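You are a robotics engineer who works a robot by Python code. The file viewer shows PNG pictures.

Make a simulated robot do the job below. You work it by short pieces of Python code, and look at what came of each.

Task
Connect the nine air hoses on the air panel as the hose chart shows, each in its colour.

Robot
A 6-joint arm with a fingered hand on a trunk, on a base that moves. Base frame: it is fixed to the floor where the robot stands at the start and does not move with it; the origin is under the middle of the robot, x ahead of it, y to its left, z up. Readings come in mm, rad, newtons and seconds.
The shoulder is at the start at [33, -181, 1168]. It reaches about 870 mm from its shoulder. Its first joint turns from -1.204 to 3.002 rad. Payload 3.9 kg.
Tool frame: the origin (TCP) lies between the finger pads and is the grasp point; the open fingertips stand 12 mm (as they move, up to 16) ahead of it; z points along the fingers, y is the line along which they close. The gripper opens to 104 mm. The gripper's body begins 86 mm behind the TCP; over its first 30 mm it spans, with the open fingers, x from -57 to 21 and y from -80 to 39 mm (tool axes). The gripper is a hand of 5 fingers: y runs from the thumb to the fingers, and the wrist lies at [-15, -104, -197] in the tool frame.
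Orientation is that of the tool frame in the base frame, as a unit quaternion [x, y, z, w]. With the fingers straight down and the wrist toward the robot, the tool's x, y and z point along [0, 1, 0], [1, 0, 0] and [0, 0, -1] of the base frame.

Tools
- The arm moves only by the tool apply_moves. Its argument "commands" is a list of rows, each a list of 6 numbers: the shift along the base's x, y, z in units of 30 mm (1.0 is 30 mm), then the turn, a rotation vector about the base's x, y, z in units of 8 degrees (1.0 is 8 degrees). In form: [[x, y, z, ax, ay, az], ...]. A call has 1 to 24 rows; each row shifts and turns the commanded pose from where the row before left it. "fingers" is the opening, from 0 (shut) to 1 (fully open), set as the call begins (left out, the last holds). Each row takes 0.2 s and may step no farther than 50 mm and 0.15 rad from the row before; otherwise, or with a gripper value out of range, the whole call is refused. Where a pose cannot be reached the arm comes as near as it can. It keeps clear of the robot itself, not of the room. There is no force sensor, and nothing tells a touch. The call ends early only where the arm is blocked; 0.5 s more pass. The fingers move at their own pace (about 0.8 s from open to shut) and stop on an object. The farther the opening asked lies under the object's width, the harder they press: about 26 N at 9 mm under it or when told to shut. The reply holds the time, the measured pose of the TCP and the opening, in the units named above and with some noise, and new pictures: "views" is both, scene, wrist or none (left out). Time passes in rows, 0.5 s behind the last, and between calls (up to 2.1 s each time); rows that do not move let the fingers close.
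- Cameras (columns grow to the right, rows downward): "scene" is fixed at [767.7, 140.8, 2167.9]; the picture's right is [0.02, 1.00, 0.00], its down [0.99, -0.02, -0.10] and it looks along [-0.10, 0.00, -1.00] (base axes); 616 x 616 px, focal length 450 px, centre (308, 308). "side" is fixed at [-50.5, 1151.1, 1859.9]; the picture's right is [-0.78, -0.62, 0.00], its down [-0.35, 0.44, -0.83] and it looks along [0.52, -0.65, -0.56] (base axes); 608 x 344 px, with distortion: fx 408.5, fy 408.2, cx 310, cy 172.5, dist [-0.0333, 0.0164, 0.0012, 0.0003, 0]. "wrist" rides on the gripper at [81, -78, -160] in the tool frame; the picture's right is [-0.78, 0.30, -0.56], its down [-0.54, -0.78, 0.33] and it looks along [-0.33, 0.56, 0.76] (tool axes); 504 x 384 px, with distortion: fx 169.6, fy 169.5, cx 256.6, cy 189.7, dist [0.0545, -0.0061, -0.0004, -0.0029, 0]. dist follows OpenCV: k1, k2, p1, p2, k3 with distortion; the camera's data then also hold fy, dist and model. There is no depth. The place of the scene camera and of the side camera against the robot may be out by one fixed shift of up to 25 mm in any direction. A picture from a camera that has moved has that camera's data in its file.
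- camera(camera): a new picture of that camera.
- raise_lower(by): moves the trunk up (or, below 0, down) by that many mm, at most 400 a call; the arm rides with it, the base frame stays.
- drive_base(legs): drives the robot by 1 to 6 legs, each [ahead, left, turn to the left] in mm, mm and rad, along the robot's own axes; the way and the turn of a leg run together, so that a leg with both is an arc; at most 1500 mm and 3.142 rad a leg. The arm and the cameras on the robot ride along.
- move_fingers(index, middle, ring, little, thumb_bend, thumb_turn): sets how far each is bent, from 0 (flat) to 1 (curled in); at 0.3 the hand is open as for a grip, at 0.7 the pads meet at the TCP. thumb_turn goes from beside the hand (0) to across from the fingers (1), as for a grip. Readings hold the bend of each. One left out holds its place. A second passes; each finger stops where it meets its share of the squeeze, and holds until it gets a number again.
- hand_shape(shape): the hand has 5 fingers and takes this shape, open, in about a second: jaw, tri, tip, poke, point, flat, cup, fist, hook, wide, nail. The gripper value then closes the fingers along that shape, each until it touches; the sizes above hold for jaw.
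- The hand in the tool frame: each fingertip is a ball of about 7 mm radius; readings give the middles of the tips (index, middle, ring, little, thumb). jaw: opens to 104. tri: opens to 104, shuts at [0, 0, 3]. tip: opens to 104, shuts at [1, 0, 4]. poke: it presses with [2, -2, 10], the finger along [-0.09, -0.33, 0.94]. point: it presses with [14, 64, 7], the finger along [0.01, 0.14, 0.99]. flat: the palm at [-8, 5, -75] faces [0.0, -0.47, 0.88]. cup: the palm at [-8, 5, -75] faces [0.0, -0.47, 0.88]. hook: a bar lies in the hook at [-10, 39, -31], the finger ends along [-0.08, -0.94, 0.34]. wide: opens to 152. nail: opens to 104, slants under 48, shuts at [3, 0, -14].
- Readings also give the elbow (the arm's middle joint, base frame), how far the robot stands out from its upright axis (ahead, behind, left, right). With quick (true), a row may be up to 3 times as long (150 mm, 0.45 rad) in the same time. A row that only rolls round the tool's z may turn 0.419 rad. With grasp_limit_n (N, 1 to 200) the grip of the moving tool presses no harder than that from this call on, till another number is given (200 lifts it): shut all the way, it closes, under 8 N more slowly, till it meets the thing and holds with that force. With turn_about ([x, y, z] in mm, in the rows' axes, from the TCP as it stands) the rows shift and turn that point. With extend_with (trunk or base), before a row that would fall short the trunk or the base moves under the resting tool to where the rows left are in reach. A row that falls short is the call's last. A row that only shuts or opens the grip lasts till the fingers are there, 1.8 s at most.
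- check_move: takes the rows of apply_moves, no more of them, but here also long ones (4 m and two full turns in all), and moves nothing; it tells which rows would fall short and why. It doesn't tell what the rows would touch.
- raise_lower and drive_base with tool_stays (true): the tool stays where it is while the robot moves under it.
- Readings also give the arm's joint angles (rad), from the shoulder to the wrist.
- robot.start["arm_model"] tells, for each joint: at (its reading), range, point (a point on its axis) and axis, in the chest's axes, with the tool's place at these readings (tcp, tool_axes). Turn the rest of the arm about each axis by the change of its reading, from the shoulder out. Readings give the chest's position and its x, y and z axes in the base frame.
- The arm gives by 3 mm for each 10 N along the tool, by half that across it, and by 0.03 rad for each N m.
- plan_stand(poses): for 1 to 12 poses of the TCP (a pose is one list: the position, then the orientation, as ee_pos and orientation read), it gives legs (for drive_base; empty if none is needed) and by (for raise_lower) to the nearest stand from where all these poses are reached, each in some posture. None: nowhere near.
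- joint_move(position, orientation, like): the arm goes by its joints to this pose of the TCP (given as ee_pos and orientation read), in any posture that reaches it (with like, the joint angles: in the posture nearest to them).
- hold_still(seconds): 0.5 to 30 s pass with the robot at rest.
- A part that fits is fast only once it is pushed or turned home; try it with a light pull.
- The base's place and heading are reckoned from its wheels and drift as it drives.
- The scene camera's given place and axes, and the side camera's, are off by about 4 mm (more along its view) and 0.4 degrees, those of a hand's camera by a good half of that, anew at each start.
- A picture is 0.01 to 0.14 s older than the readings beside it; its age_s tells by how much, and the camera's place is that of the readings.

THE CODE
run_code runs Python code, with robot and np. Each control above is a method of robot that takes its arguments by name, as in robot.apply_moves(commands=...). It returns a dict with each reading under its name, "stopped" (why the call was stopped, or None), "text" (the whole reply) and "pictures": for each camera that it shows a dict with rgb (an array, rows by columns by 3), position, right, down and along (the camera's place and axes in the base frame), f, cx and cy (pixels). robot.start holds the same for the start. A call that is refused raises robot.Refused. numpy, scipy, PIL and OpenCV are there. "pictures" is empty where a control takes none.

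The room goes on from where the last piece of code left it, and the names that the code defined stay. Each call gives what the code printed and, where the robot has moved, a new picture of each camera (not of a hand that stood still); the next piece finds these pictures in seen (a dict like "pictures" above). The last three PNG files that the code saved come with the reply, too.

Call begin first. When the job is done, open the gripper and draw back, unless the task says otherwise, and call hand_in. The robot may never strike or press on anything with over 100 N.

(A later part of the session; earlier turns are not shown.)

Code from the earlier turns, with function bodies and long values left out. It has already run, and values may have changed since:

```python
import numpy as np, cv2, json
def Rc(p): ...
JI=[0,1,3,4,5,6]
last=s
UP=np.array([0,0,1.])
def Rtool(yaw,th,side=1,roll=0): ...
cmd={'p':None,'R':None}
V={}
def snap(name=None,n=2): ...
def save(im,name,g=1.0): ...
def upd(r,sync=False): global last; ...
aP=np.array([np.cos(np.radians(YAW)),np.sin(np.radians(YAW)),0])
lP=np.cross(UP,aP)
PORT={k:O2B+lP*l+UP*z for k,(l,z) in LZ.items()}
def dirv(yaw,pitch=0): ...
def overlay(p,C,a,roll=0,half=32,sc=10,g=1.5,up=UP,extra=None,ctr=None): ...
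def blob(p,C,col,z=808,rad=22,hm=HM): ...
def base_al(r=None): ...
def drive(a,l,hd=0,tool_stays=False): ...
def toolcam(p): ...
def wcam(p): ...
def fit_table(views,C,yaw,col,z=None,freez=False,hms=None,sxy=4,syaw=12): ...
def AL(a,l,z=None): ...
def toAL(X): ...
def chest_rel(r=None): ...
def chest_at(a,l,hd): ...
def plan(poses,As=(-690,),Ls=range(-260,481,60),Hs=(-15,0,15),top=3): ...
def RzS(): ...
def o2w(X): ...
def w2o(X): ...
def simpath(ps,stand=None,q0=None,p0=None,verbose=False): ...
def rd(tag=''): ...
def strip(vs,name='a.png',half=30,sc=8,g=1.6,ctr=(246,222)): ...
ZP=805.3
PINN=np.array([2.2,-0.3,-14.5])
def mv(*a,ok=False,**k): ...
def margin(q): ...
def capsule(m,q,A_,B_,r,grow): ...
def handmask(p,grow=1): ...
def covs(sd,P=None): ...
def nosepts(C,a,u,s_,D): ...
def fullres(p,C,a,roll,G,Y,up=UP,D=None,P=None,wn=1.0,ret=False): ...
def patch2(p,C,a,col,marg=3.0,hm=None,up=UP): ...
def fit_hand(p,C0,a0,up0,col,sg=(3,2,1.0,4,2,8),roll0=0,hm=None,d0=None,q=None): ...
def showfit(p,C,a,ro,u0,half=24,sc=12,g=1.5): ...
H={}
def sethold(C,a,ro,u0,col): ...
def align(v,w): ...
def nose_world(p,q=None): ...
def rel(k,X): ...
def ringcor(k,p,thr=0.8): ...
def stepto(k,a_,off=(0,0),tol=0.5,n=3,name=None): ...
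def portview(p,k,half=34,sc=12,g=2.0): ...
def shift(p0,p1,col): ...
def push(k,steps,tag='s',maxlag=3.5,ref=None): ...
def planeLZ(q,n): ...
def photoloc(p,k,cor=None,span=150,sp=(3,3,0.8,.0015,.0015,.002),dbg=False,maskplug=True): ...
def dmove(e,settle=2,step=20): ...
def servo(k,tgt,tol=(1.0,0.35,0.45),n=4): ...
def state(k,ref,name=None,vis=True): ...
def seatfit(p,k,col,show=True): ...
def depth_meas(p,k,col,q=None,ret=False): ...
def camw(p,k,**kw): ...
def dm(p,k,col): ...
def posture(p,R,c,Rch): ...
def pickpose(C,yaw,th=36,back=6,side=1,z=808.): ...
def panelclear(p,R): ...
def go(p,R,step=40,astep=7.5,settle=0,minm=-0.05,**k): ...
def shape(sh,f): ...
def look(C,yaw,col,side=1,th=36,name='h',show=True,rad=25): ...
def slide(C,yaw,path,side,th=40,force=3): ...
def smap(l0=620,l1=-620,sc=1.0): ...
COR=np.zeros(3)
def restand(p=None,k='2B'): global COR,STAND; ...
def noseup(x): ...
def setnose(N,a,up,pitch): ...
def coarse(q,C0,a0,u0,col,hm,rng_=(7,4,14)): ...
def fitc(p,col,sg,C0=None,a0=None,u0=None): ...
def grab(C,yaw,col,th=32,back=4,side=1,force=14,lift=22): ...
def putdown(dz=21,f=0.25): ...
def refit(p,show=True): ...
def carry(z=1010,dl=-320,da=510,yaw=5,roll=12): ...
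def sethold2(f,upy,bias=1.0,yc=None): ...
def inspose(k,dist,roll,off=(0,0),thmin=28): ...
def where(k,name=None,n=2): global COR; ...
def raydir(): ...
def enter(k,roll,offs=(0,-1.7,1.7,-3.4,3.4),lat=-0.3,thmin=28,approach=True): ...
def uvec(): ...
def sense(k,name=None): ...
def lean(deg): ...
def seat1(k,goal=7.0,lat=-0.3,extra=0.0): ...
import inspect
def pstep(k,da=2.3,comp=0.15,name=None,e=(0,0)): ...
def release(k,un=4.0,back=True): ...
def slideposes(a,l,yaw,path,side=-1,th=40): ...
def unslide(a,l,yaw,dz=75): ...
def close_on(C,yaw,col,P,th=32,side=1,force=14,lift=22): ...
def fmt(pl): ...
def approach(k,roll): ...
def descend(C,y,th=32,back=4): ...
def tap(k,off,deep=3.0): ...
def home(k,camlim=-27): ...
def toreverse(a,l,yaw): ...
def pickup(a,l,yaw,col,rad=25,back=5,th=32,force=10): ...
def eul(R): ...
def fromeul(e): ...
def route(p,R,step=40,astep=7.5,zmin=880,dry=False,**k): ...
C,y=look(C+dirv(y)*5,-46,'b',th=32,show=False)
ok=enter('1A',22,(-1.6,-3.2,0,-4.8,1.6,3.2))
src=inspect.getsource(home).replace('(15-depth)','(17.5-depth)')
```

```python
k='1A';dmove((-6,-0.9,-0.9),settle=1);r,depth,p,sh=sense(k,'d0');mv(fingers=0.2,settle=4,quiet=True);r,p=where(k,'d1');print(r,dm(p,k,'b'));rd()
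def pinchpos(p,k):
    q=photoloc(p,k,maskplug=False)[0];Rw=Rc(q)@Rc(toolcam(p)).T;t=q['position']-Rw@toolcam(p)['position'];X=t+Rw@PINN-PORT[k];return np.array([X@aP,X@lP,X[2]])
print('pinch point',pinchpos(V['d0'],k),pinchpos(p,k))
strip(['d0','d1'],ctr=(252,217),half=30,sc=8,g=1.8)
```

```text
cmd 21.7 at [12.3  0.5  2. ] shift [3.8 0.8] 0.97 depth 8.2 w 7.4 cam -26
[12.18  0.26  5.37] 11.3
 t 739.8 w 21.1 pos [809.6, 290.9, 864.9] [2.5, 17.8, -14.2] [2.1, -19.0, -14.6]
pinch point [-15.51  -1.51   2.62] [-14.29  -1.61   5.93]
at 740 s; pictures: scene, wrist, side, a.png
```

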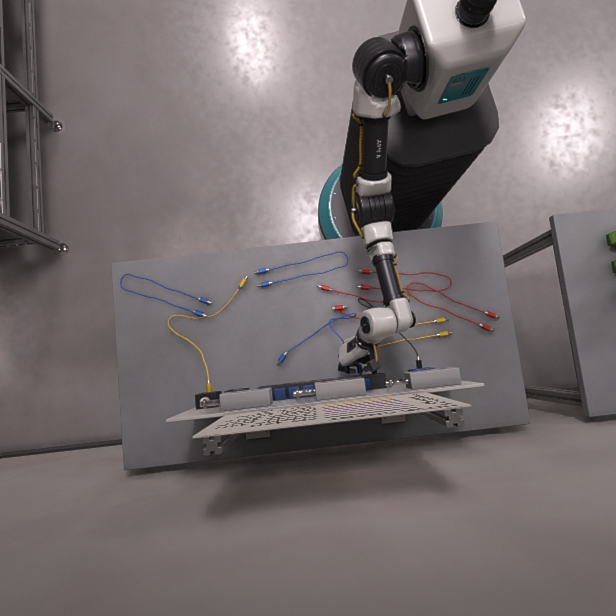

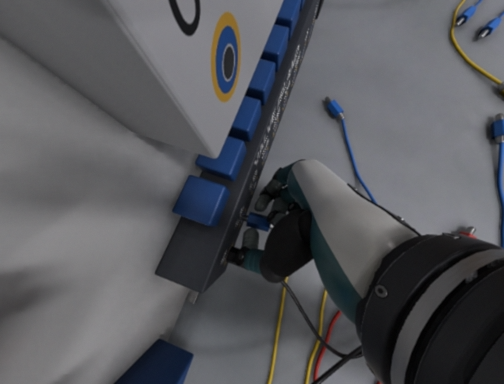

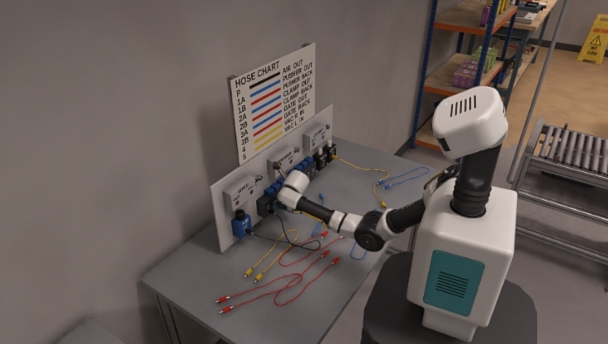

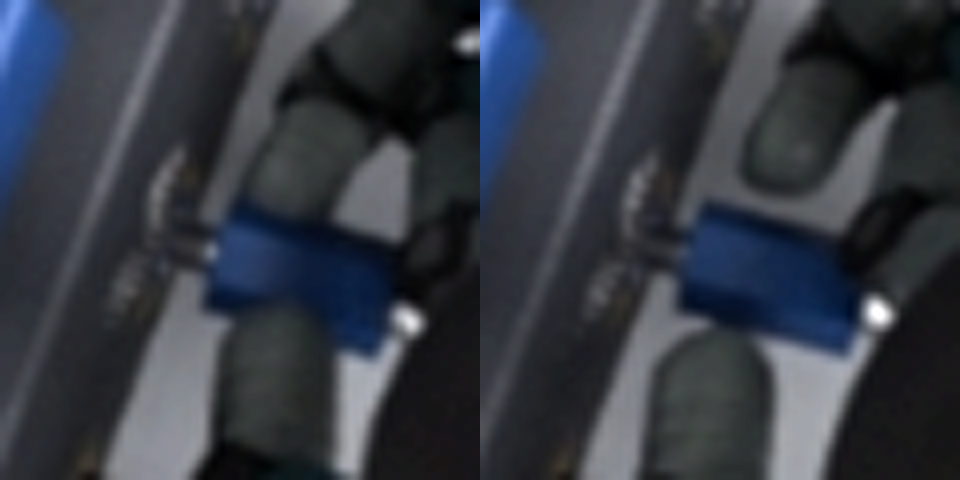

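```python
def regrip(k,depth,back=5,up=1.3,force=14):
    u=uvec();tgt=np.array([-(14-depth)-12-back,u[0]*up,u[1]*up])
    for i in range(4):
        p=snap('d1');e=tgt-pinchpos(p,k)
        if abs(e[0])<1 and np.abs(e[1:]).max()<0.5: break
        dmove(e*(1 if i==0 else 0.85),step=6)
    a0=pinchpos(p,k);mv(fingers=0,settle=5,quiet=True,grasp_limit_n=5);mv(fingers=0,settle=3,quiet=True,grasp_limit_n=force);p=snap('d2');a1=pinchpos(p,k);d=dm(p,k,H['col'])
    print('regrip',a0.round(1),a1.round(1),'w',last['width'],'dm',d);H['ref']=p;H['pp']=a0;H['ca']=d;return d
def push(k,d,n=8,comp=0.1):
    prev=d;names=[];pp=H['pp']
    for i in range(n):
        da=2.3 if prev<12.3 else 1.6;dmove((da,comp*da,comp*da),settle=1);H['ca']+=da;p=snap('s%d'%i);names.append('s%d'%i)
        x=pinchpos(p,k);d=dm(p,k,H['col']);sh,sc=shift(H['ref'],p,H['col']);cam=toAL(o2w(wcam(p)['position'])+COR)[0]
        print('  cmd',round(H['ca'],1),'dm',d,'pinch',x.round(1),'shift',sh,'w',last['width'],'cam',round(cam))
        if last['width']<4: raise RuntimeError('grip lost')
        if prev>12.9 and d>12.9 and d-prev<0.5: strip(names[-3:],ctr=(252,218),sc=6,g=1.8);return True
        if H['ca']-d>10.5 or np.linalg.norm(sh)>5 or cam>-15: break
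        prev=d
    strip(names[-3:],ctr=(252,218),sc=6,g=1.8);return False
d=regrip(k,8.6);ok=push(k,d);print(ok)
```

```text
regrip [-22.5   0.2   1.5] [-22.6   0.1   1. ] w 8.4 dm 7.49
  cmd 9.8 dm 7.33 pinch [-22.   -0.1   0.4] shift [1. 0.] w 8.4 cam -31
  cmd 12.1 dm 7.86 pinch [-22.4  -0.8   0.1] shift [ 0.4 -0.2] w 7.4 cam -30
  cmd 14.4 dm 7.95 pinch [-21.2  -1.   -0.3] shift [1.4 0.2] w 7.3 cam -30
  cmd 16.7 dm 7.77 pinch [-20.2  -1.1  -0.1] shift [2.4 0.6] w 7.3 cam -29
  cmd 19.0 dm 8.38 pinch [-18.4  -1.    0.2] shift [3.8 1. ] w 7.3 cam -27
False
at 750 s; pictures: scene, wrist, side, a.png
```

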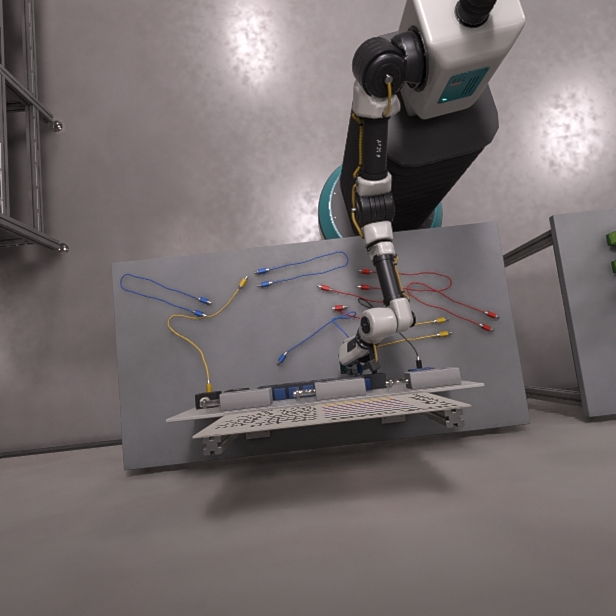

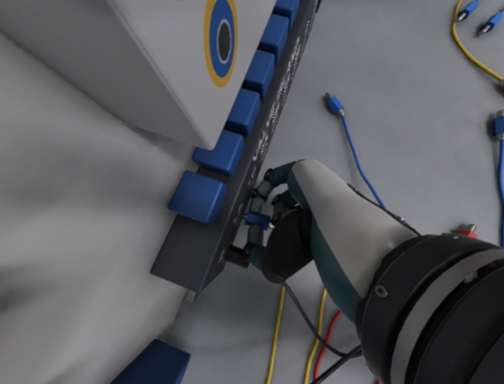

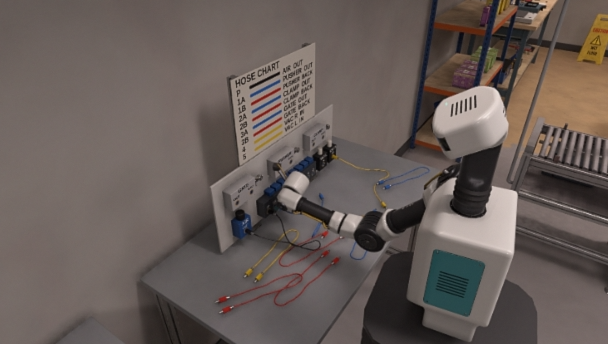

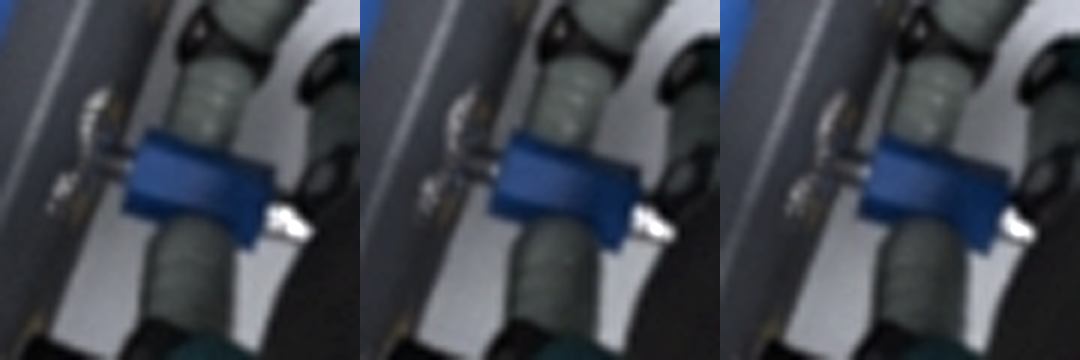

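```python
print(last['fingertips'],last['bend'])
for v in ['d2','s0','s1','s2','s3','s4']: print(v,V[v]['rd']['fingertips'][0],V[v]['rd']['fingertips'][4],V[v]['rd']['width'])
dmove((-6,-0.6,-0.6),settle=2);p=snap('n0',3);print(pinchpos(p,k),dm(p,k,'b'));rd()
strip(['d1','d2','s0','s1','s4','n0'],ctr=(258,210),half=45,sc=4,g=1.8)
```

```text
[[7.2, 10.1, -12.7], [-8.1, -2.5, -59.0], [-24.9, -3.9, -65.5], [-37.1, -5.9, -70.1], [-0.3, -12.7, -16.5]] [0.74, 1.0, 1.0, 1.0, 0.5, 1.0]
d2 [2.8, 10.2, -12.3] [3.1, -14.0, -15.0] 8.4
s0 [3.8, 10.2, -13.7] [1.8, -14.3, -15.1] 8.4
s1 [7.2, 10.1, -12.7] [1.4, -13.3, -15.2] 7.4
s2 [7.2, 10.1, -12.7] [1.4, -13.0, -16.5] 7.3
s3 [7.2, 10.1, -12.7] [0.3, -13.4, -16.1] 7.3
s4 [7.2, 10.1, -12.7] [-0.3, -12.7, -16.5] 7.3
[-19.35  -0.85   0.54] 7.92
 t 750.8 w 7.0 pos [805.2, 292.3, 860.3] [6.4, 10.3, -11.9] [-0.3, -12.7, -16.5]
at 751 s; pictures: scene, wrist, side, a.png
```

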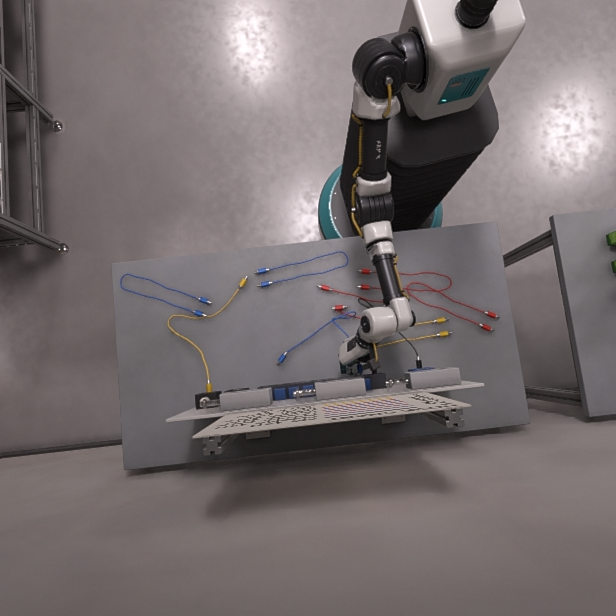

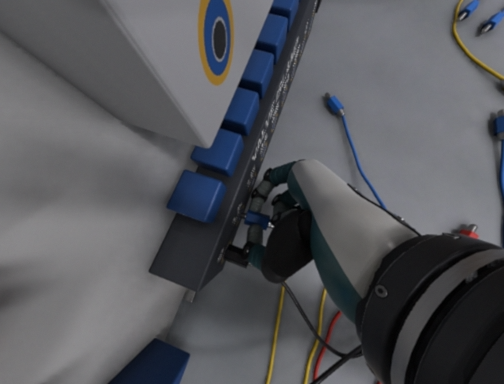

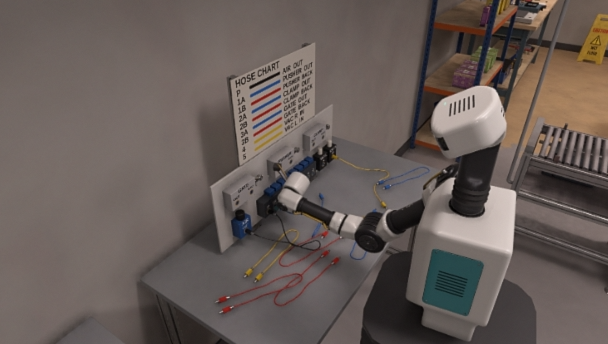

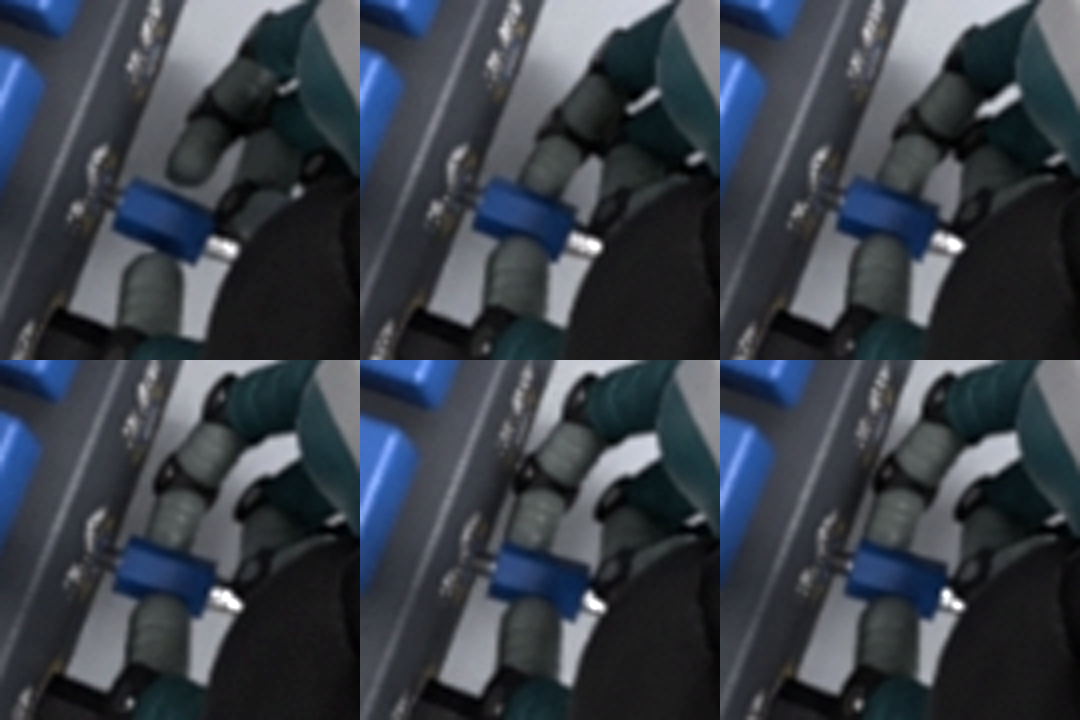

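```python
dmove((-1.5,0,0),settle=1);mv(fingers=0.2,settle=4,quiet=True);p=snap('n0',3);print(pinchpos(p,k),dm(p,k,'b'));rd()
d=regrip(k,8.0,back=19.5,up=0.5,force=6);rd();strip(['n0','d1','d2'],ctr=(250,215),half=36,sc=5,g=1.8)
```

```text
[-18.91  -0.57   2.89] 8.99
 t 753.2 w 21.8 pos [807.5, 291.8, 862.6] [3.0, 18.2, -14.6] [2.9, -18.4, -15.1]
regrip [-37.4  -0.3   0.8] [-38.   -0.2   1.2] w 5.5 dm 7.29
 t 759.5 w 5.5 pos [788.1, 292.0, 860.8] [3.2, 8.7, -13.2] [2.9, -14.3, -14.8]
at 760 s; pictures: scene, wrist, side, a.png
```

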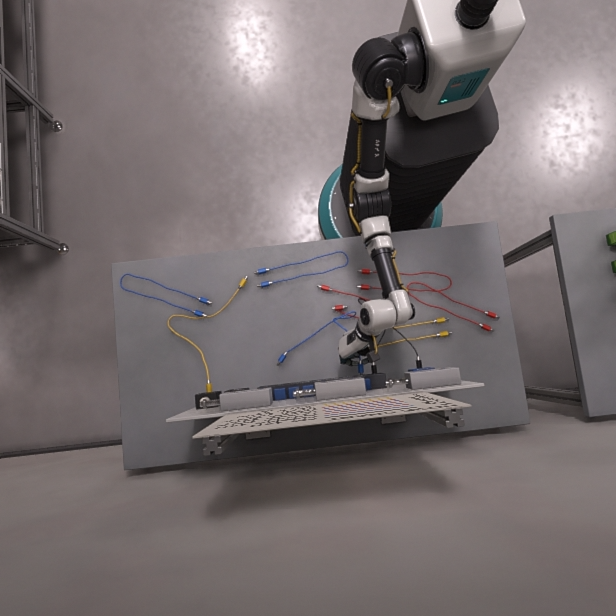

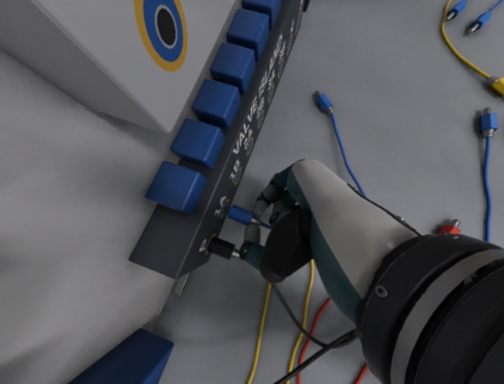

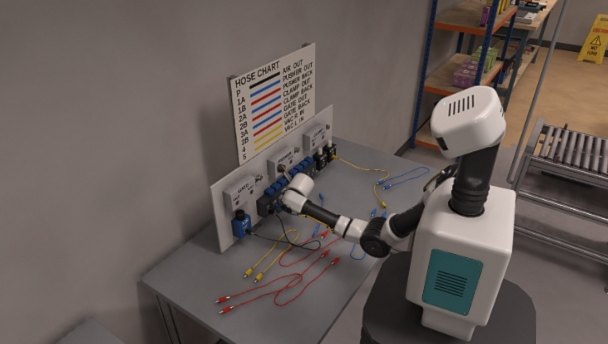

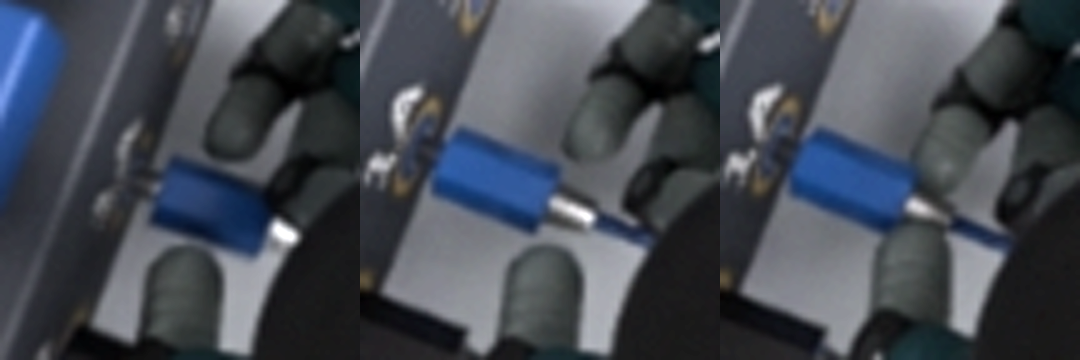

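```python
def push2(k,d,n=9,comp=0.1,maxlag=11):
    prev=d;names=[]
    for i in range(n):
        da=2.5 if prev<12.3 else 1.6;dmove((da,comp*da,comp*da),settle=1);H['ca']+=da;p=snap('s%d'%i);names.append('s%d'%i)
        x=pinchpos(p,k);d=dm(p,k,H['col']);ft=last['fingertips']
        print('  cmd',round(H['ca'],1),'dm',d,'pinch',x.round(1),'w',last['width'],ft[0],ft[4])
        if prev>12.9 and d>12.9 and d-prev<0.5: strip(names[-3:],ctr=(245,218),sc=6,g=1.8);return True
        if H['ca']-d>maxlag or ft[0][0]>6: break
        prev=d
    strip(names[-3:],ctr=(245,218),sc=6,g=1.8);return False
ok=push2(k,d);print(ok)
```

```text
cmd 9.8 dm 7.6 pinch [-37.1  -0.4   0. ] w 5.8 [3.3, 8.5, -13.3] [2.8, -12.5, -15.2]
  cmd 12.3 dm 7.73 pinch [-36.   -0.3   0.1] w 5.8 [4.7, 8.3, -13.7] [2.8, -12.5, -15.2]
  cmd 14.8 dm 7.87 pinch [-35.2  -0.2   1. ] w 5.7 [3.1, 8.6, -13.1] [1.4, -12.7, -14.7]
  cmd 17.3 dm 8.73 pinch [-33.4  -0.3   1.2] w 5.8 [3.1, 8.6, -13.1] [-0.1, -12.8, -16.2]
  cmd 19.8 dm 9.0 pinch [-32.2  -0.1   1.4] w 5.9 [3.1, 8.6, -13.1] [-0.8, -11.3, -16.2]
  cmd 22.3 dm 12.89 pinch [-27.9   0.    1.3] w 6.0 [3.1, 8.6, -13.1] [-0.8, -11.3, -16.2]
  cmd 23.9 dm 13.18 pinch [-27.2   0.2   1.2] w 6.0 [3.1, 8.6, -13.1] [-0.9, -11.5, -16.3]
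  cmd 25.5 dm 13.46 pinch [-26.6   0.    2.2] w 5.9 [3.2, 10.2, -12.7] [-0.9, -11.5, -16.3]
True
at 765 s; pictures: scene, wrist, side, a.png
```

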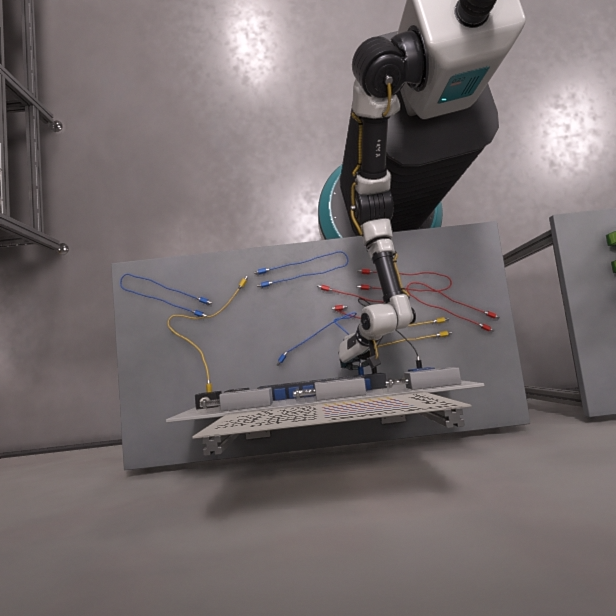

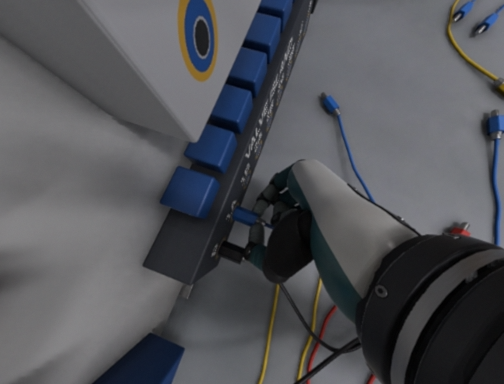

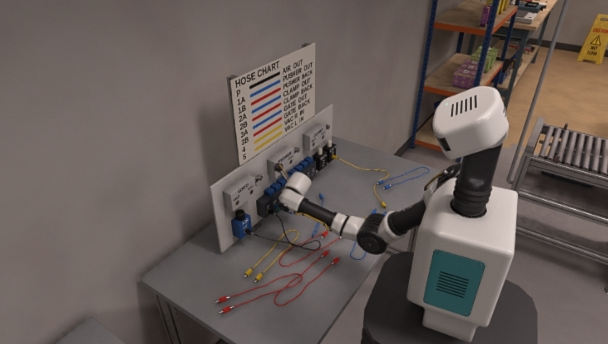

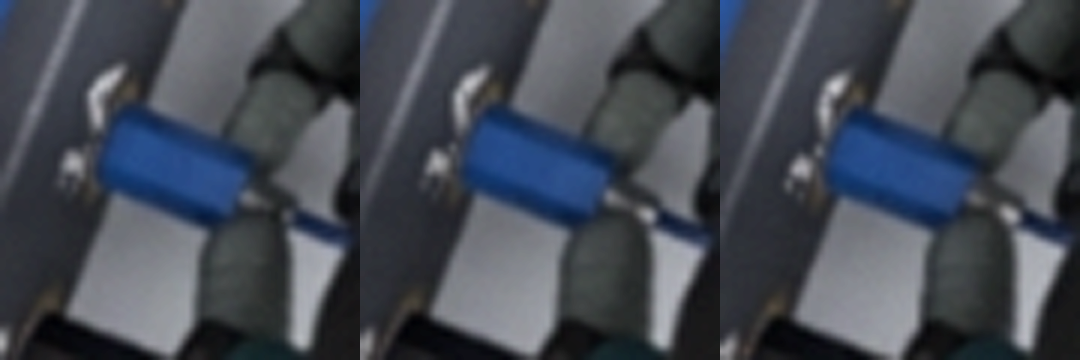

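```python
release('1A',un=8);dmove((-30,0,70),settle=1,step=30);strip(['r1','r2'],ctr=(215,220),sc=5,half=40,g=1.7);smap(500,-400,1.0)
```

```text
open dm 13.73
dm 13.72
dm 13.39
at 770 s; pictures: scene, wrist, side, a.png, m.png
```

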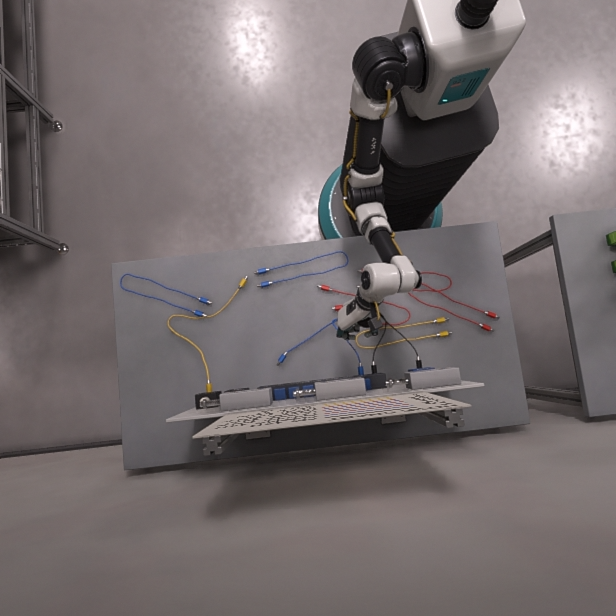

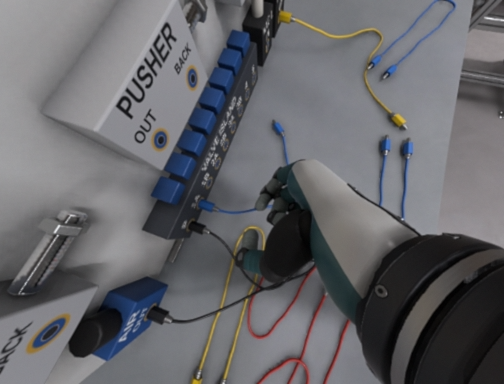

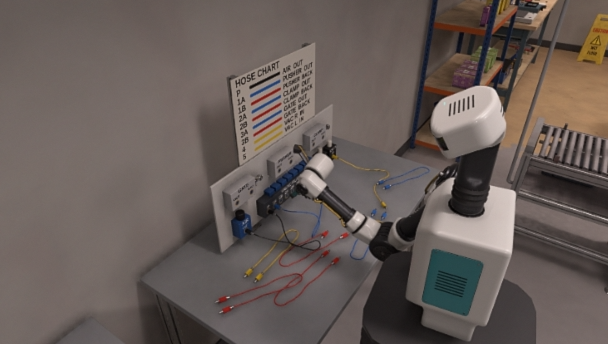

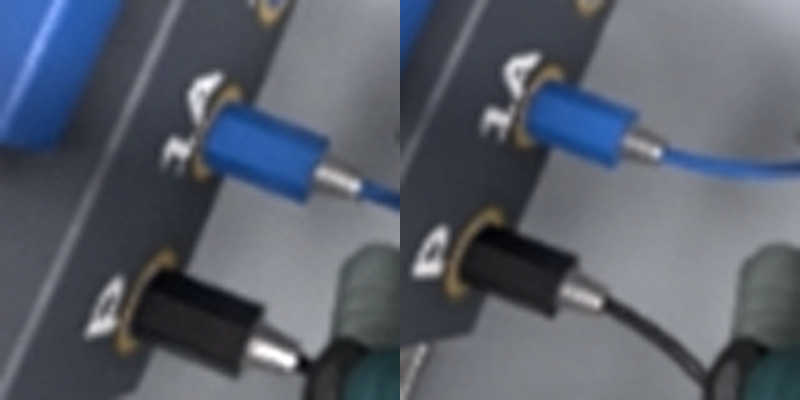

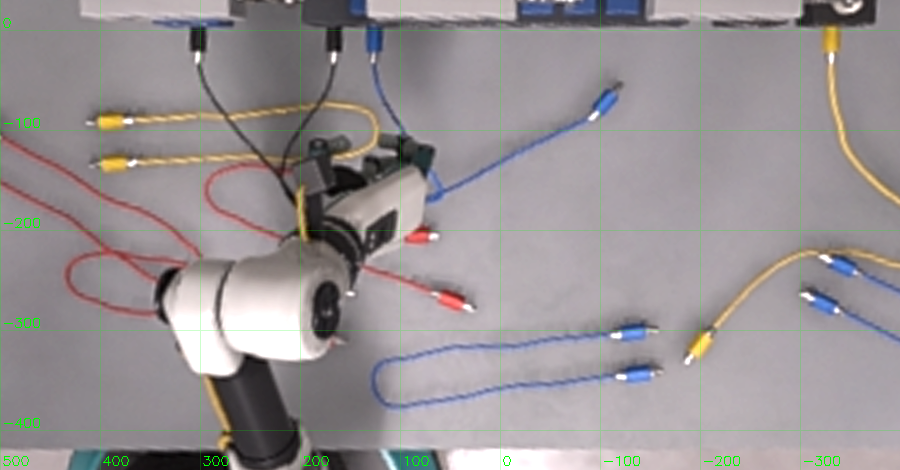

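```python
route(w2o(AL(-200,-120,1000)),Rtool(20,30,1,0));smap(450,-250,1.5)
```

```text
Traceback (most recent call last):
  File "code133", line 1, in <module>
    route(w2o(AL(-200,-120,1000)),Rtool(20,30,1,0));smap(450,-250,1.5)
    ~~~~~^^^^^^^^^^^^^^^^^^^^^^^^^^^^^^^^^^^^^^^^^^
  File "code120", line 18, in route
    if best is None or best[1]<-0.3: raise RuntimeError('no route %s'%(None if best is None else best[1]))
                                     ^^^^^^^^^^^^^^^^^^^^^^^^^^^^^^^^^^^^^^^^^^^^^^^^^^^^^^^^^^^^^^^^^^^^^
RuntimeError: no route -1.56
at 770 s; pictures: none, as the robot has not moved
```

```python
def brel(da,dl,z):
    a,l,h=base_al();h=np.radians(h);return w2o(AL(a+da*np.cos(h)-dl*np.sin(h),l+da*np.sin(h)+dl*np.cos(h),z))
def carry(z=1000,da=500,dl=-380,yaw=0,roll=10,**k):
    return route(brel(da,dl,z),Rtool(yaw+base_al()[2],32,1,roll),**k)
for dl in (-320,-380,-440,-500):
    try: print(dl,carry(dl=dl,dry=True))
    except Exception as e: print(dl,e)
carry(dl=-440);smap(450,-250,1.5)
```

```text
-320 (0.72, (0, 0, 0, 0))
-380 (0.69, (0, 0, 0, 0))
-440 (0.85, (0, 0, 0, 0))
-500 (0.9, (0, 0, 0, 0))
at 772 s; pictures: scene, wrist, side, m.png
```

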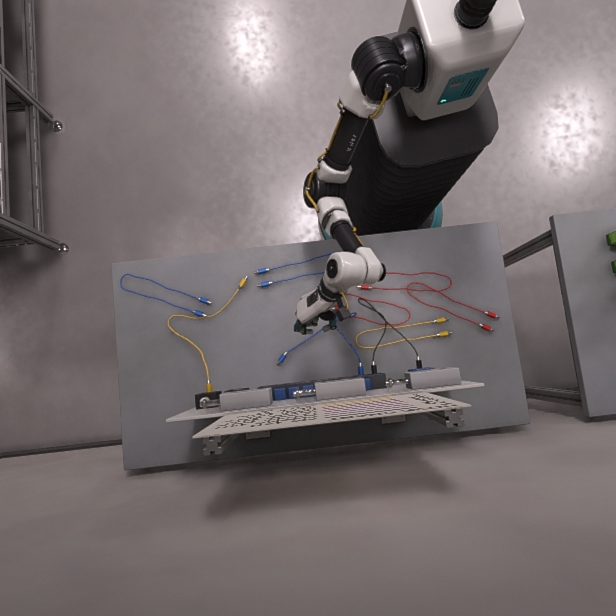

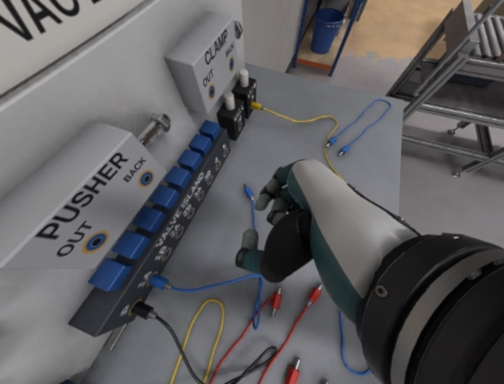

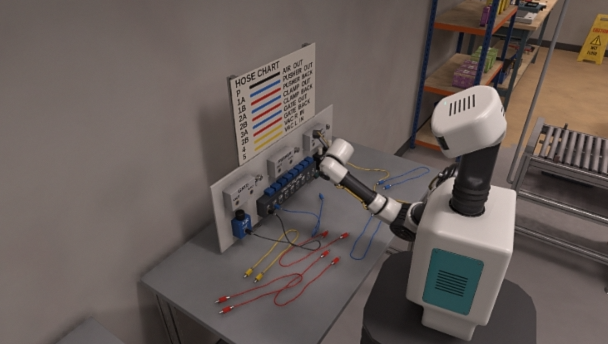

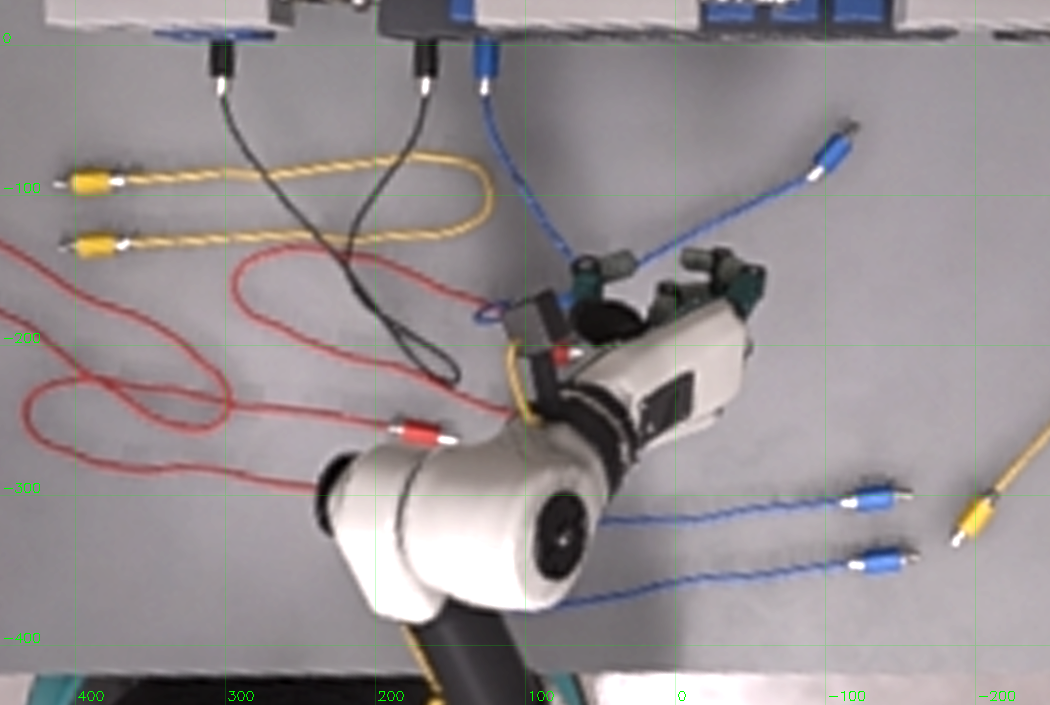

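```python
pk=[pickpose(AL(-207,85),95,30,5)]
print(fmt(plan(pk,As=(-690,-730,-770,-810),Ls=range(200,481,40),Hs=(0,8),top=8)))
print(route(w2o(AL(-215,40,900)),Rtool(80,30,1),dry=True))
```

```text
[(2.84, -730, 360, 0), (2.65, -690, 360, 0), (2.58, -770, 360, 0), (1.85, -810, 360, 0), (2.56, -730, 400, 0), (2.34, -690, 400, 0), (2.3, -770, 400, 0), (1.45, -810, 400, 0)]
(-0.08, (0, 0, 0, 0))
at 772 s; pictures: none, as the robot has not moved
```

```python
drive(-735,345,0);restand();route(w2o(AL(-215,30,880)),Rtool(90,30,1),settle=2);p=snap('h',3);w=wcam(p)
save(overlay(w,w2o(AL(-207,85,ZP)),None,half=70,sc=6,g=1.5),'h.png')
```

```text
base a,l,hd [-738.2  347.5    0.1]
stand [-4.155   0.7443  0.0092] px 13847 rms 0.82 dz 0.5
at 778 s; pictures: scene, wrist, side, h.png
```

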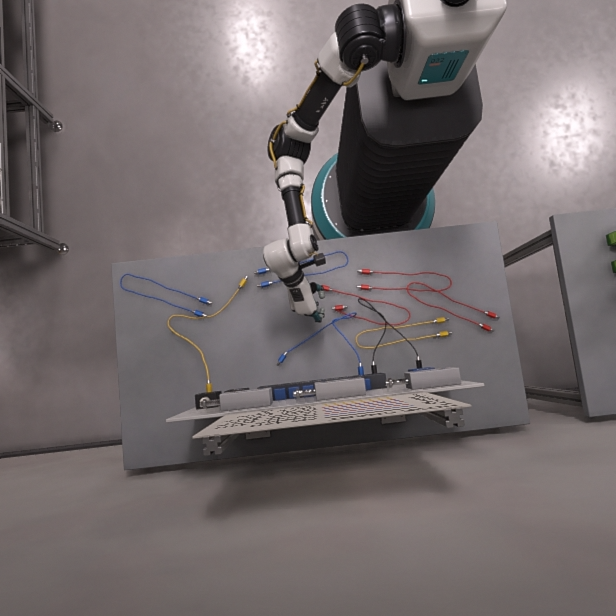

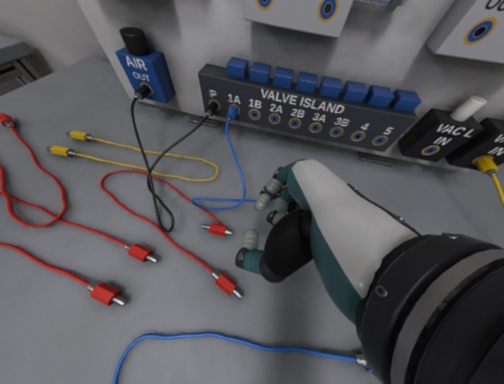

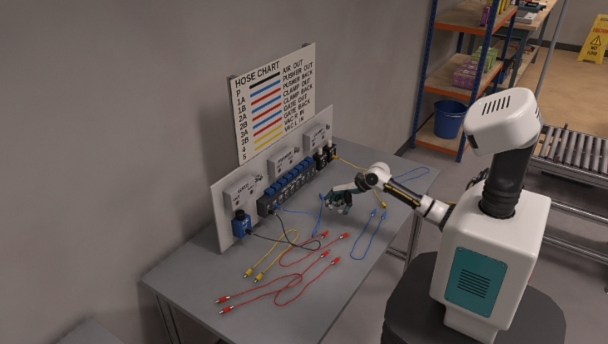

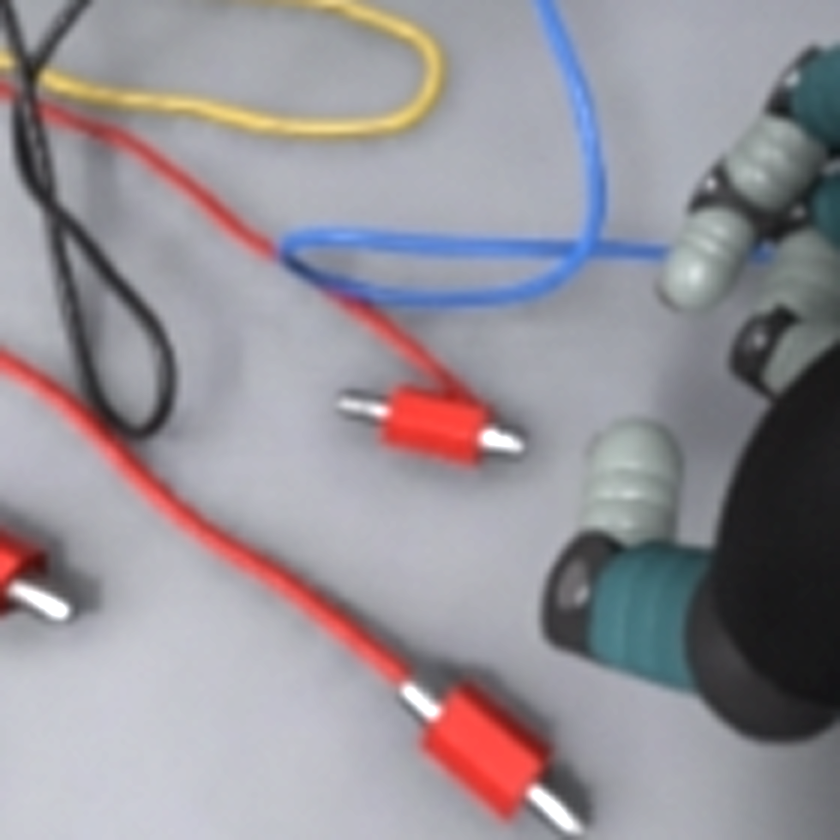

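```python
path=[(-262,5,-85),(-245,-30,-40),(-222,-40,15)]
ps=slideposes(-270,45,-108,path)
pk=[pickpose(AL(-218,-42),y,30,5) for y in (-40,-10)]
print(fmt(plan(ps+pk,As=(-690,-730,-770,-810),Ls=range(200,481,40),Hs=(0,8),top=8)))
hm=handmask(p);b=blob(w,w2o(AL(-270,45,ZP)),'r',z=ZP+2,hm=hm,rad=20);f=fit_table([w],b,-108,'r',hms=[hm]);print(toAL(o2w(f[0])),f[1],f[3])
```

```text
[(1.08, -770, 400, 8), (0.96, -730, 400, 8), (0.9, -770, 360, 8), (0.85, -730, 440, 8), (0.66, -730, 440, 0), (0.59, -690, 440, 0), (0.48, -690, 400, 8), (0.38, -730, 400, 0)]
[-270.76   46.63  805.3 ] -107.42884258578529 1.307144244043495
at 778 s; pictures: none, as the robot has not moved
```

```python
def turnplug(a,l,yaw,col,path,side=-1,hy=None,rad=20):
    shape('tip',0.28);C=w2o(AL(a,l,ZP));route(C+UP*85-dirv(yaw)*5,Rtool(yaw,40,side))
    C,y=look(C,yaw,col,side=side,th=40,rad=rad,show=False)
    if abs(y-yaw)>22: raise RuntimeError('yaw off')
    slide(C,y if hy is None else hy,path,side);go(cmd['p']+UP*50,cmd['R'])
def relook(a,l,yaw,col,rad=30):
    """come round to the nail pose and fit the plug"""
    C=w2o(AL(a,l,ZP));route(C+UP*90-dirv(yaw)*50,Rtool(yaw,32,1));shape('nail',0.25);C,y=look(C,yaw,col,th=32,rad=rad)
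    if abs(y-yaw)>12: C,y=look(C,y,col,th=32)
    return C,y
go(cmd['p']+UP*70,cmd['R']);drive(-760,400,8);restand()
turnplug(-271,47,-107,'r',path);smap(350,-250,1.2)
```

```text
base a,l,hd [-760.4  400.1    7.9]
stand [-0.238   2.9486  0.0084] px 14257 rms 0.57 dz 0.6
plug [-267.5   46.   805.3] yaw -106.9 -106.0 e 1.78 176
slide widths 6.0 5.5
at 804 s; pictures: scene, wrist, side, m.png
```

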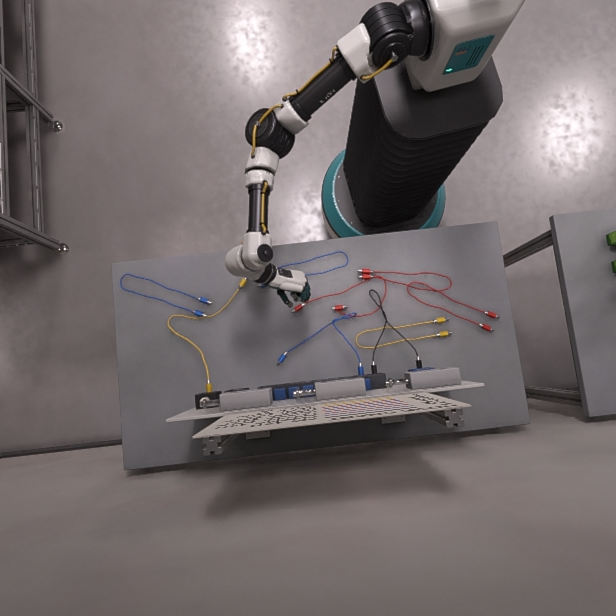

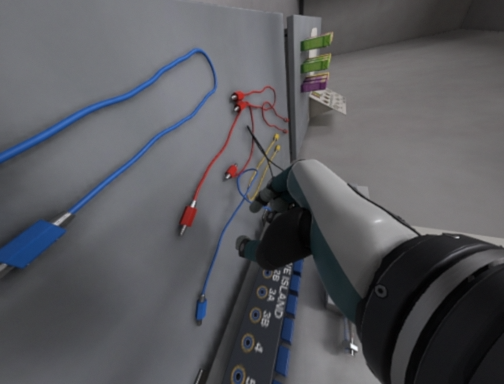

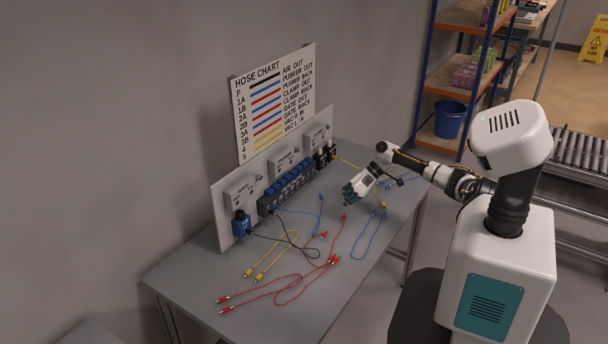

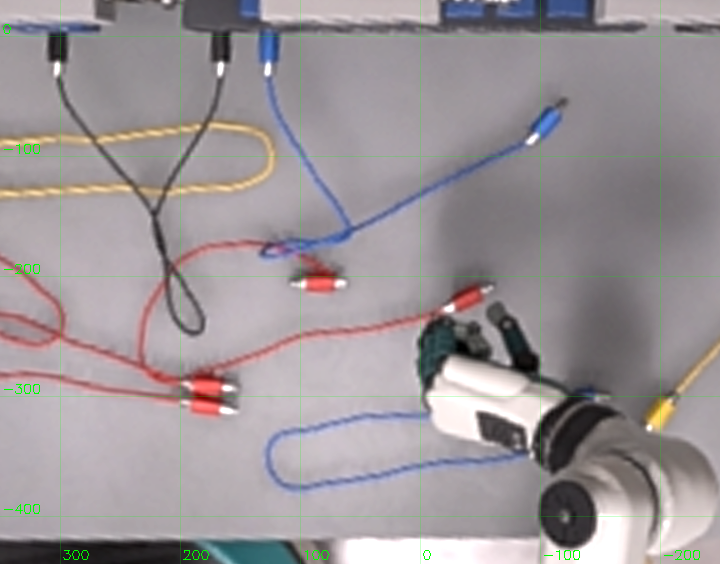

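```python
for y in (-62,-85,-100):
    pk=[pickpose(AL(-217,-40),y,30,5),pickpose(AL(-217,-40)+UP*0,y,30,5,z=870)]
    print(y,fmt(plan(pk,As=(-690,-730,-770),Ls=range(120,521,50),Hs=(15,25,35,45,55,65),top=60))[:0],sorted(fmt(plan(pk,As=(-690,-730,-770),Ls=range(120,521,50),Hs=(15,25,35,45,55,65),top=60)),key=lambda x:-x[0])[:6])
```

```text
-62 [] [(0.36, -690, 520, 15), (0.26, -730, 470, 15), (0.13, -730, 520, 25), (0.11, -770, 470, 25), (0.01, -730, 420, 15), (-0.02, -770, 420, 25)]
-85 [] [(0.21, -690, 470, 35), (-0.4, -730, 470, 45), (-0.48, -730, 370, 45), (-0.66, -730, 420, 45), (-0.76, -770, 420, 55), (-0.85, -770, 270, 55)]
-100 [] [(0.08, -730, 420, 45), (-0.0, -730, 370, 45), (-0.27, -730, 170, 55), (-0.29, -690, 270, 45), (-0.29, -770, 270, 55), (-0.37, -770, 320, 55)]
at 804 s; pictures: none, as the robot has not moved
```

```python
print([(j['range']) for j in robot.start['arm_model']['joints']] if isinstance(robot.start['arm_model'],dict) and 'joints' in robot.start['arm_model'] else robot.start['arm_model'])
res=[]
for y in (-62,-85):
  res=[]
  P,R=pickpose(AL(-217,-40),y,30,5)
  for dz in (0,80):
    for a in (-690,-730,-770,-810):
        for l in range(120,521,50):
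            for h in (8,16,24,32,40,48):
                c,Rch=chest_at(a,l,h);q,m=posture(P,R,c+UP*dz,Rch);res.append((round(m,2),dz,a,l,h,q[JI].round(2)))
  res.sort(key=lambda x:-x[0]);print(y)
  for x in res[:5]: print(x)
  for x in [x for x in res if x[1]==0][:3]: print(x)
```

```text
{'at': [0.18989, 2.55132, 0.0, 1.86523, 2.40733, -0.7936, 0.22881], 'range': [[-1.15192, 2.96706], [-0.40143, 2.56563], [0.0, 0.0], [0.03491, 2.51327], [-2.86234, 2.86234], [-2.00713, 2.00713], [-3.00197, 3.00197]], 'point': [[39.1, -107.8, 1.4], [39.1, -177.5, 1.6], [23.4, -232.5, 82.8], [16.3, -360.8, 277.8], [115.8, -361.0, 297.4], [329.3, -387.9, 295.6], [366.1, -388.2, 254.8]], 'axis': [[-0.0003, -1.0, 0.0032], [-0.9819, -0.0003, -0.1895], [0.0, 0.0, 0.0], [-0.1052, 0.8325, 0.5439], [0.9854, 0.1611, -0.0559], [0.168, -0.9732, 0.1572], [0.6703, -0.0042, -0.7421]], 'slides': [False, False, False, False, False, False, False], 'tcp': [450.8, -374.0, 108.3], 'tool_axes': [[0.0004, 1.0, -0.0053], [0.9961, 0.0001, 0.0887], [0.0887, -0.0053, -0.996]]}
-62
(np.float64(0.93), 80, -690, 370, 48, array([-0.48,  0.85,  1.33,  0.71, -1.69, -2.67]))
(np.float64(0.7), 80, -690, 420, 48, array([-0.54,  0.9 ,  1.23,  0.76, -1.57, -2.74]))
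(np.float64(0.68), 80, -690, 320, 48, array([-0.39,  0.77,  1.39,  0.63, -1.81, -2.63]))
(np.float64(0.64), 0, -770, 370, 48, array([-0.4 ,  1.06,  1.3 ,  0.88, -1.78, -2.74]))
(np.float64(0.6), 80, -730, 320, 48, array([-0.22,  0.75,  1.18,  0.54, -1.81, -2.77]))
(np.float64(0.64), 0, -770, 370, 48, array([-0.4 ,  1.06,  1.3 ,  0.88, -1.78, -2.74]))
(np.float64(0.53), 0, -730, 320, 48, array([-0.53,  1.09,  1.57,  0.98, -1.82, -2.5 ]))
(np.float64(0.49), 0, -690, 520, 8, array([ 0.63,  0.44,  0.57, -0.38, -1.58,  2.8 ]))
-85
(np.float64(0.86), 80, -690, 370, 48, array([-0.25,  0.85,  1.02,  0.9 , -1.77, -2.58]))
(np.float64(0.75), 80, -690, 420, 48, array([-0.23,  0.87,  0.83,  0.87, -1.68, -2.73]))
(np.float64(0.67), 0, -690, 470, 40, array([-0.29,  1.05,  1.07,  0.98, -1.81, -2.72]))
(np.float64(0.57), 80, -730, 320, 48, array([ 0.05,  0.76,  0.8 ,  0.66, -1.84, -2.67]))
(np.float64(0.52), 0, -730, 370, 48, array([-0.38,  1.09,  1.2 ,  1.18, -1.83, -2.49]))
(np.float64(0.67), 0, -690, 470, 40, array([-0.29,  1.05,  1.07,  0.98, -1.81, -2.72]))
(np.float64(0.52), 0, -730, 370, 48, array([-0.38,  1.09,  1.2 ,  1.18, -1.83, -2.49]))
(np.float64(0.49), 0, -730, 420, 48, array([-0.39,  1.1 ,  1.05,  1.16, -1.76, -2.63]))
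at 804 s; pictures: none, as the robot has not moved
```

```python
def basefree(a,l): return a<=-678 and np.hypot(a+385,l-570)>=322
def plan2(poses,As=(-682,-700,-725,-750,-780),Ls=range(120,541,30),Hs=(0,6,12,18,24),top=5,pos=True):
    res=[];a0,l0,h0=base_al()
    for a in As:
        for l in Ls:
            if not basefree(a,l): continue
            for h in Hs:
                c,Rch=chest_at(a,l,h);m=9;qs=[]
                for P,R in poses:
                    q,m1=posture(P,R,c,Rch);m=min(m,m1);qs.append(q)
                    if pos and q[6]<-2.2 and eul(R)[0]<100: m=-1
                    if m<-0.3: break
                res.append((round(float(min(m,1.2)-abs(h-h0)/200-np.hypot(a-a0,l-l0)/1500),2),round(float(m),2),a,l,h,qs[0][JI].round(2)))
    res.sort(key=lambda x:-x[0]);return res[:top]
for y in (-62,-55):
    print(y)
    for x in plan2([pickpose(AL(-217,-40),y,30,5)],Ls=range(330,541,30),top=4): print(x)
```

```text
-62
(0.32, 0.39, -700, 480, 6, array([ 0.67,  0.34,  0.57, -0.45, -1.63,  2.83]))
(0.29, 0.36, -682, 420, 6, array([ 0.52,  0.25,  0.88, -0.47, -1.81,  2.84]))
(0.29, 0.35, -700, 450, 6, array([ 0.63,  0.29,  0.67, -0.47, -1.7 ,  2.85]))
(0.28, 0.37, -682, 420, 0, array([ 0.63,  0.15,  0.72, -0.58, -1.73,  2.84]))
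-55
(0.67, 0.74, -700, 480, 6, array([ 0.56,  0.34,  0.75, -0.46, -1.62,  2.73]))
(0.66, 0.75, -682, 420, 0, array([ 0.55,  0.15,  0.86, -0.62, -1.7 ,  2.72]))
(0.63, 0.7, -700, 450, 6, array([ 0.53,  0.3 ,  0.82, -0.48, -1.68,  2.74]))
(0.62, 0.69, -682, 420, 6, array([ 0.44,  0.26,  1.  , -0.5 , -1.78,  2.74]))
at 804 s; pictures: none, as the robot has not moved
```

```python
route(w2o(AL(-260,10,950)),Rtool(20,30,1));drive(-686,420,3);restand()
C,y=relook(-217,-40,-60,'r');P,R=pickpose(C,y,30,5);print(simpath([(P+UP*26,R),(P,R)]))
```

```text
base a,l,hd [-684.2  414.9    3.3]
stand [-4.062   2.1402  0.0084] px 16005 rms 0.73 dz 0.5
Traceback (most recent call last):
  File "code142", line 2, in <module>
    C,y=relook(-217,-40,-60,'r');P,R=pickpose(C,y,30,5);print(simpath([(P+UP*26,R),(P,R)]))
        ~~~~~~^^^^^^^^^^^^^^^^^^
  File "code138", line 8, in relook
    C=w2o(AL(a,l,ZP));route(C+UP*90-dirv(yaw)*50,Rtool(yaw,32,1));shape('nail',0.25);C,y=look(C,yaw,col,th=32,rad=rad)
                      ~~~~~^^^^^^^^^^^^^^^^^^^^^^^^^^^^^^^^^^^^^^
  File "code120", line 18, in route
    if best is None or best[1]<-0.3: raise RuntimeError('no route %s'%(None if best is None else best[1]))
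                                     ^^^^^^^^^^^^^^^^^^^^^^^^^^^^^^^^^^^^^^^^^^^^^^^^^^^^^^^^^^^^^^^^^^^^^
RuntimeError: no route -1.31
at 814 s; pictures: scene, wrist, side
```

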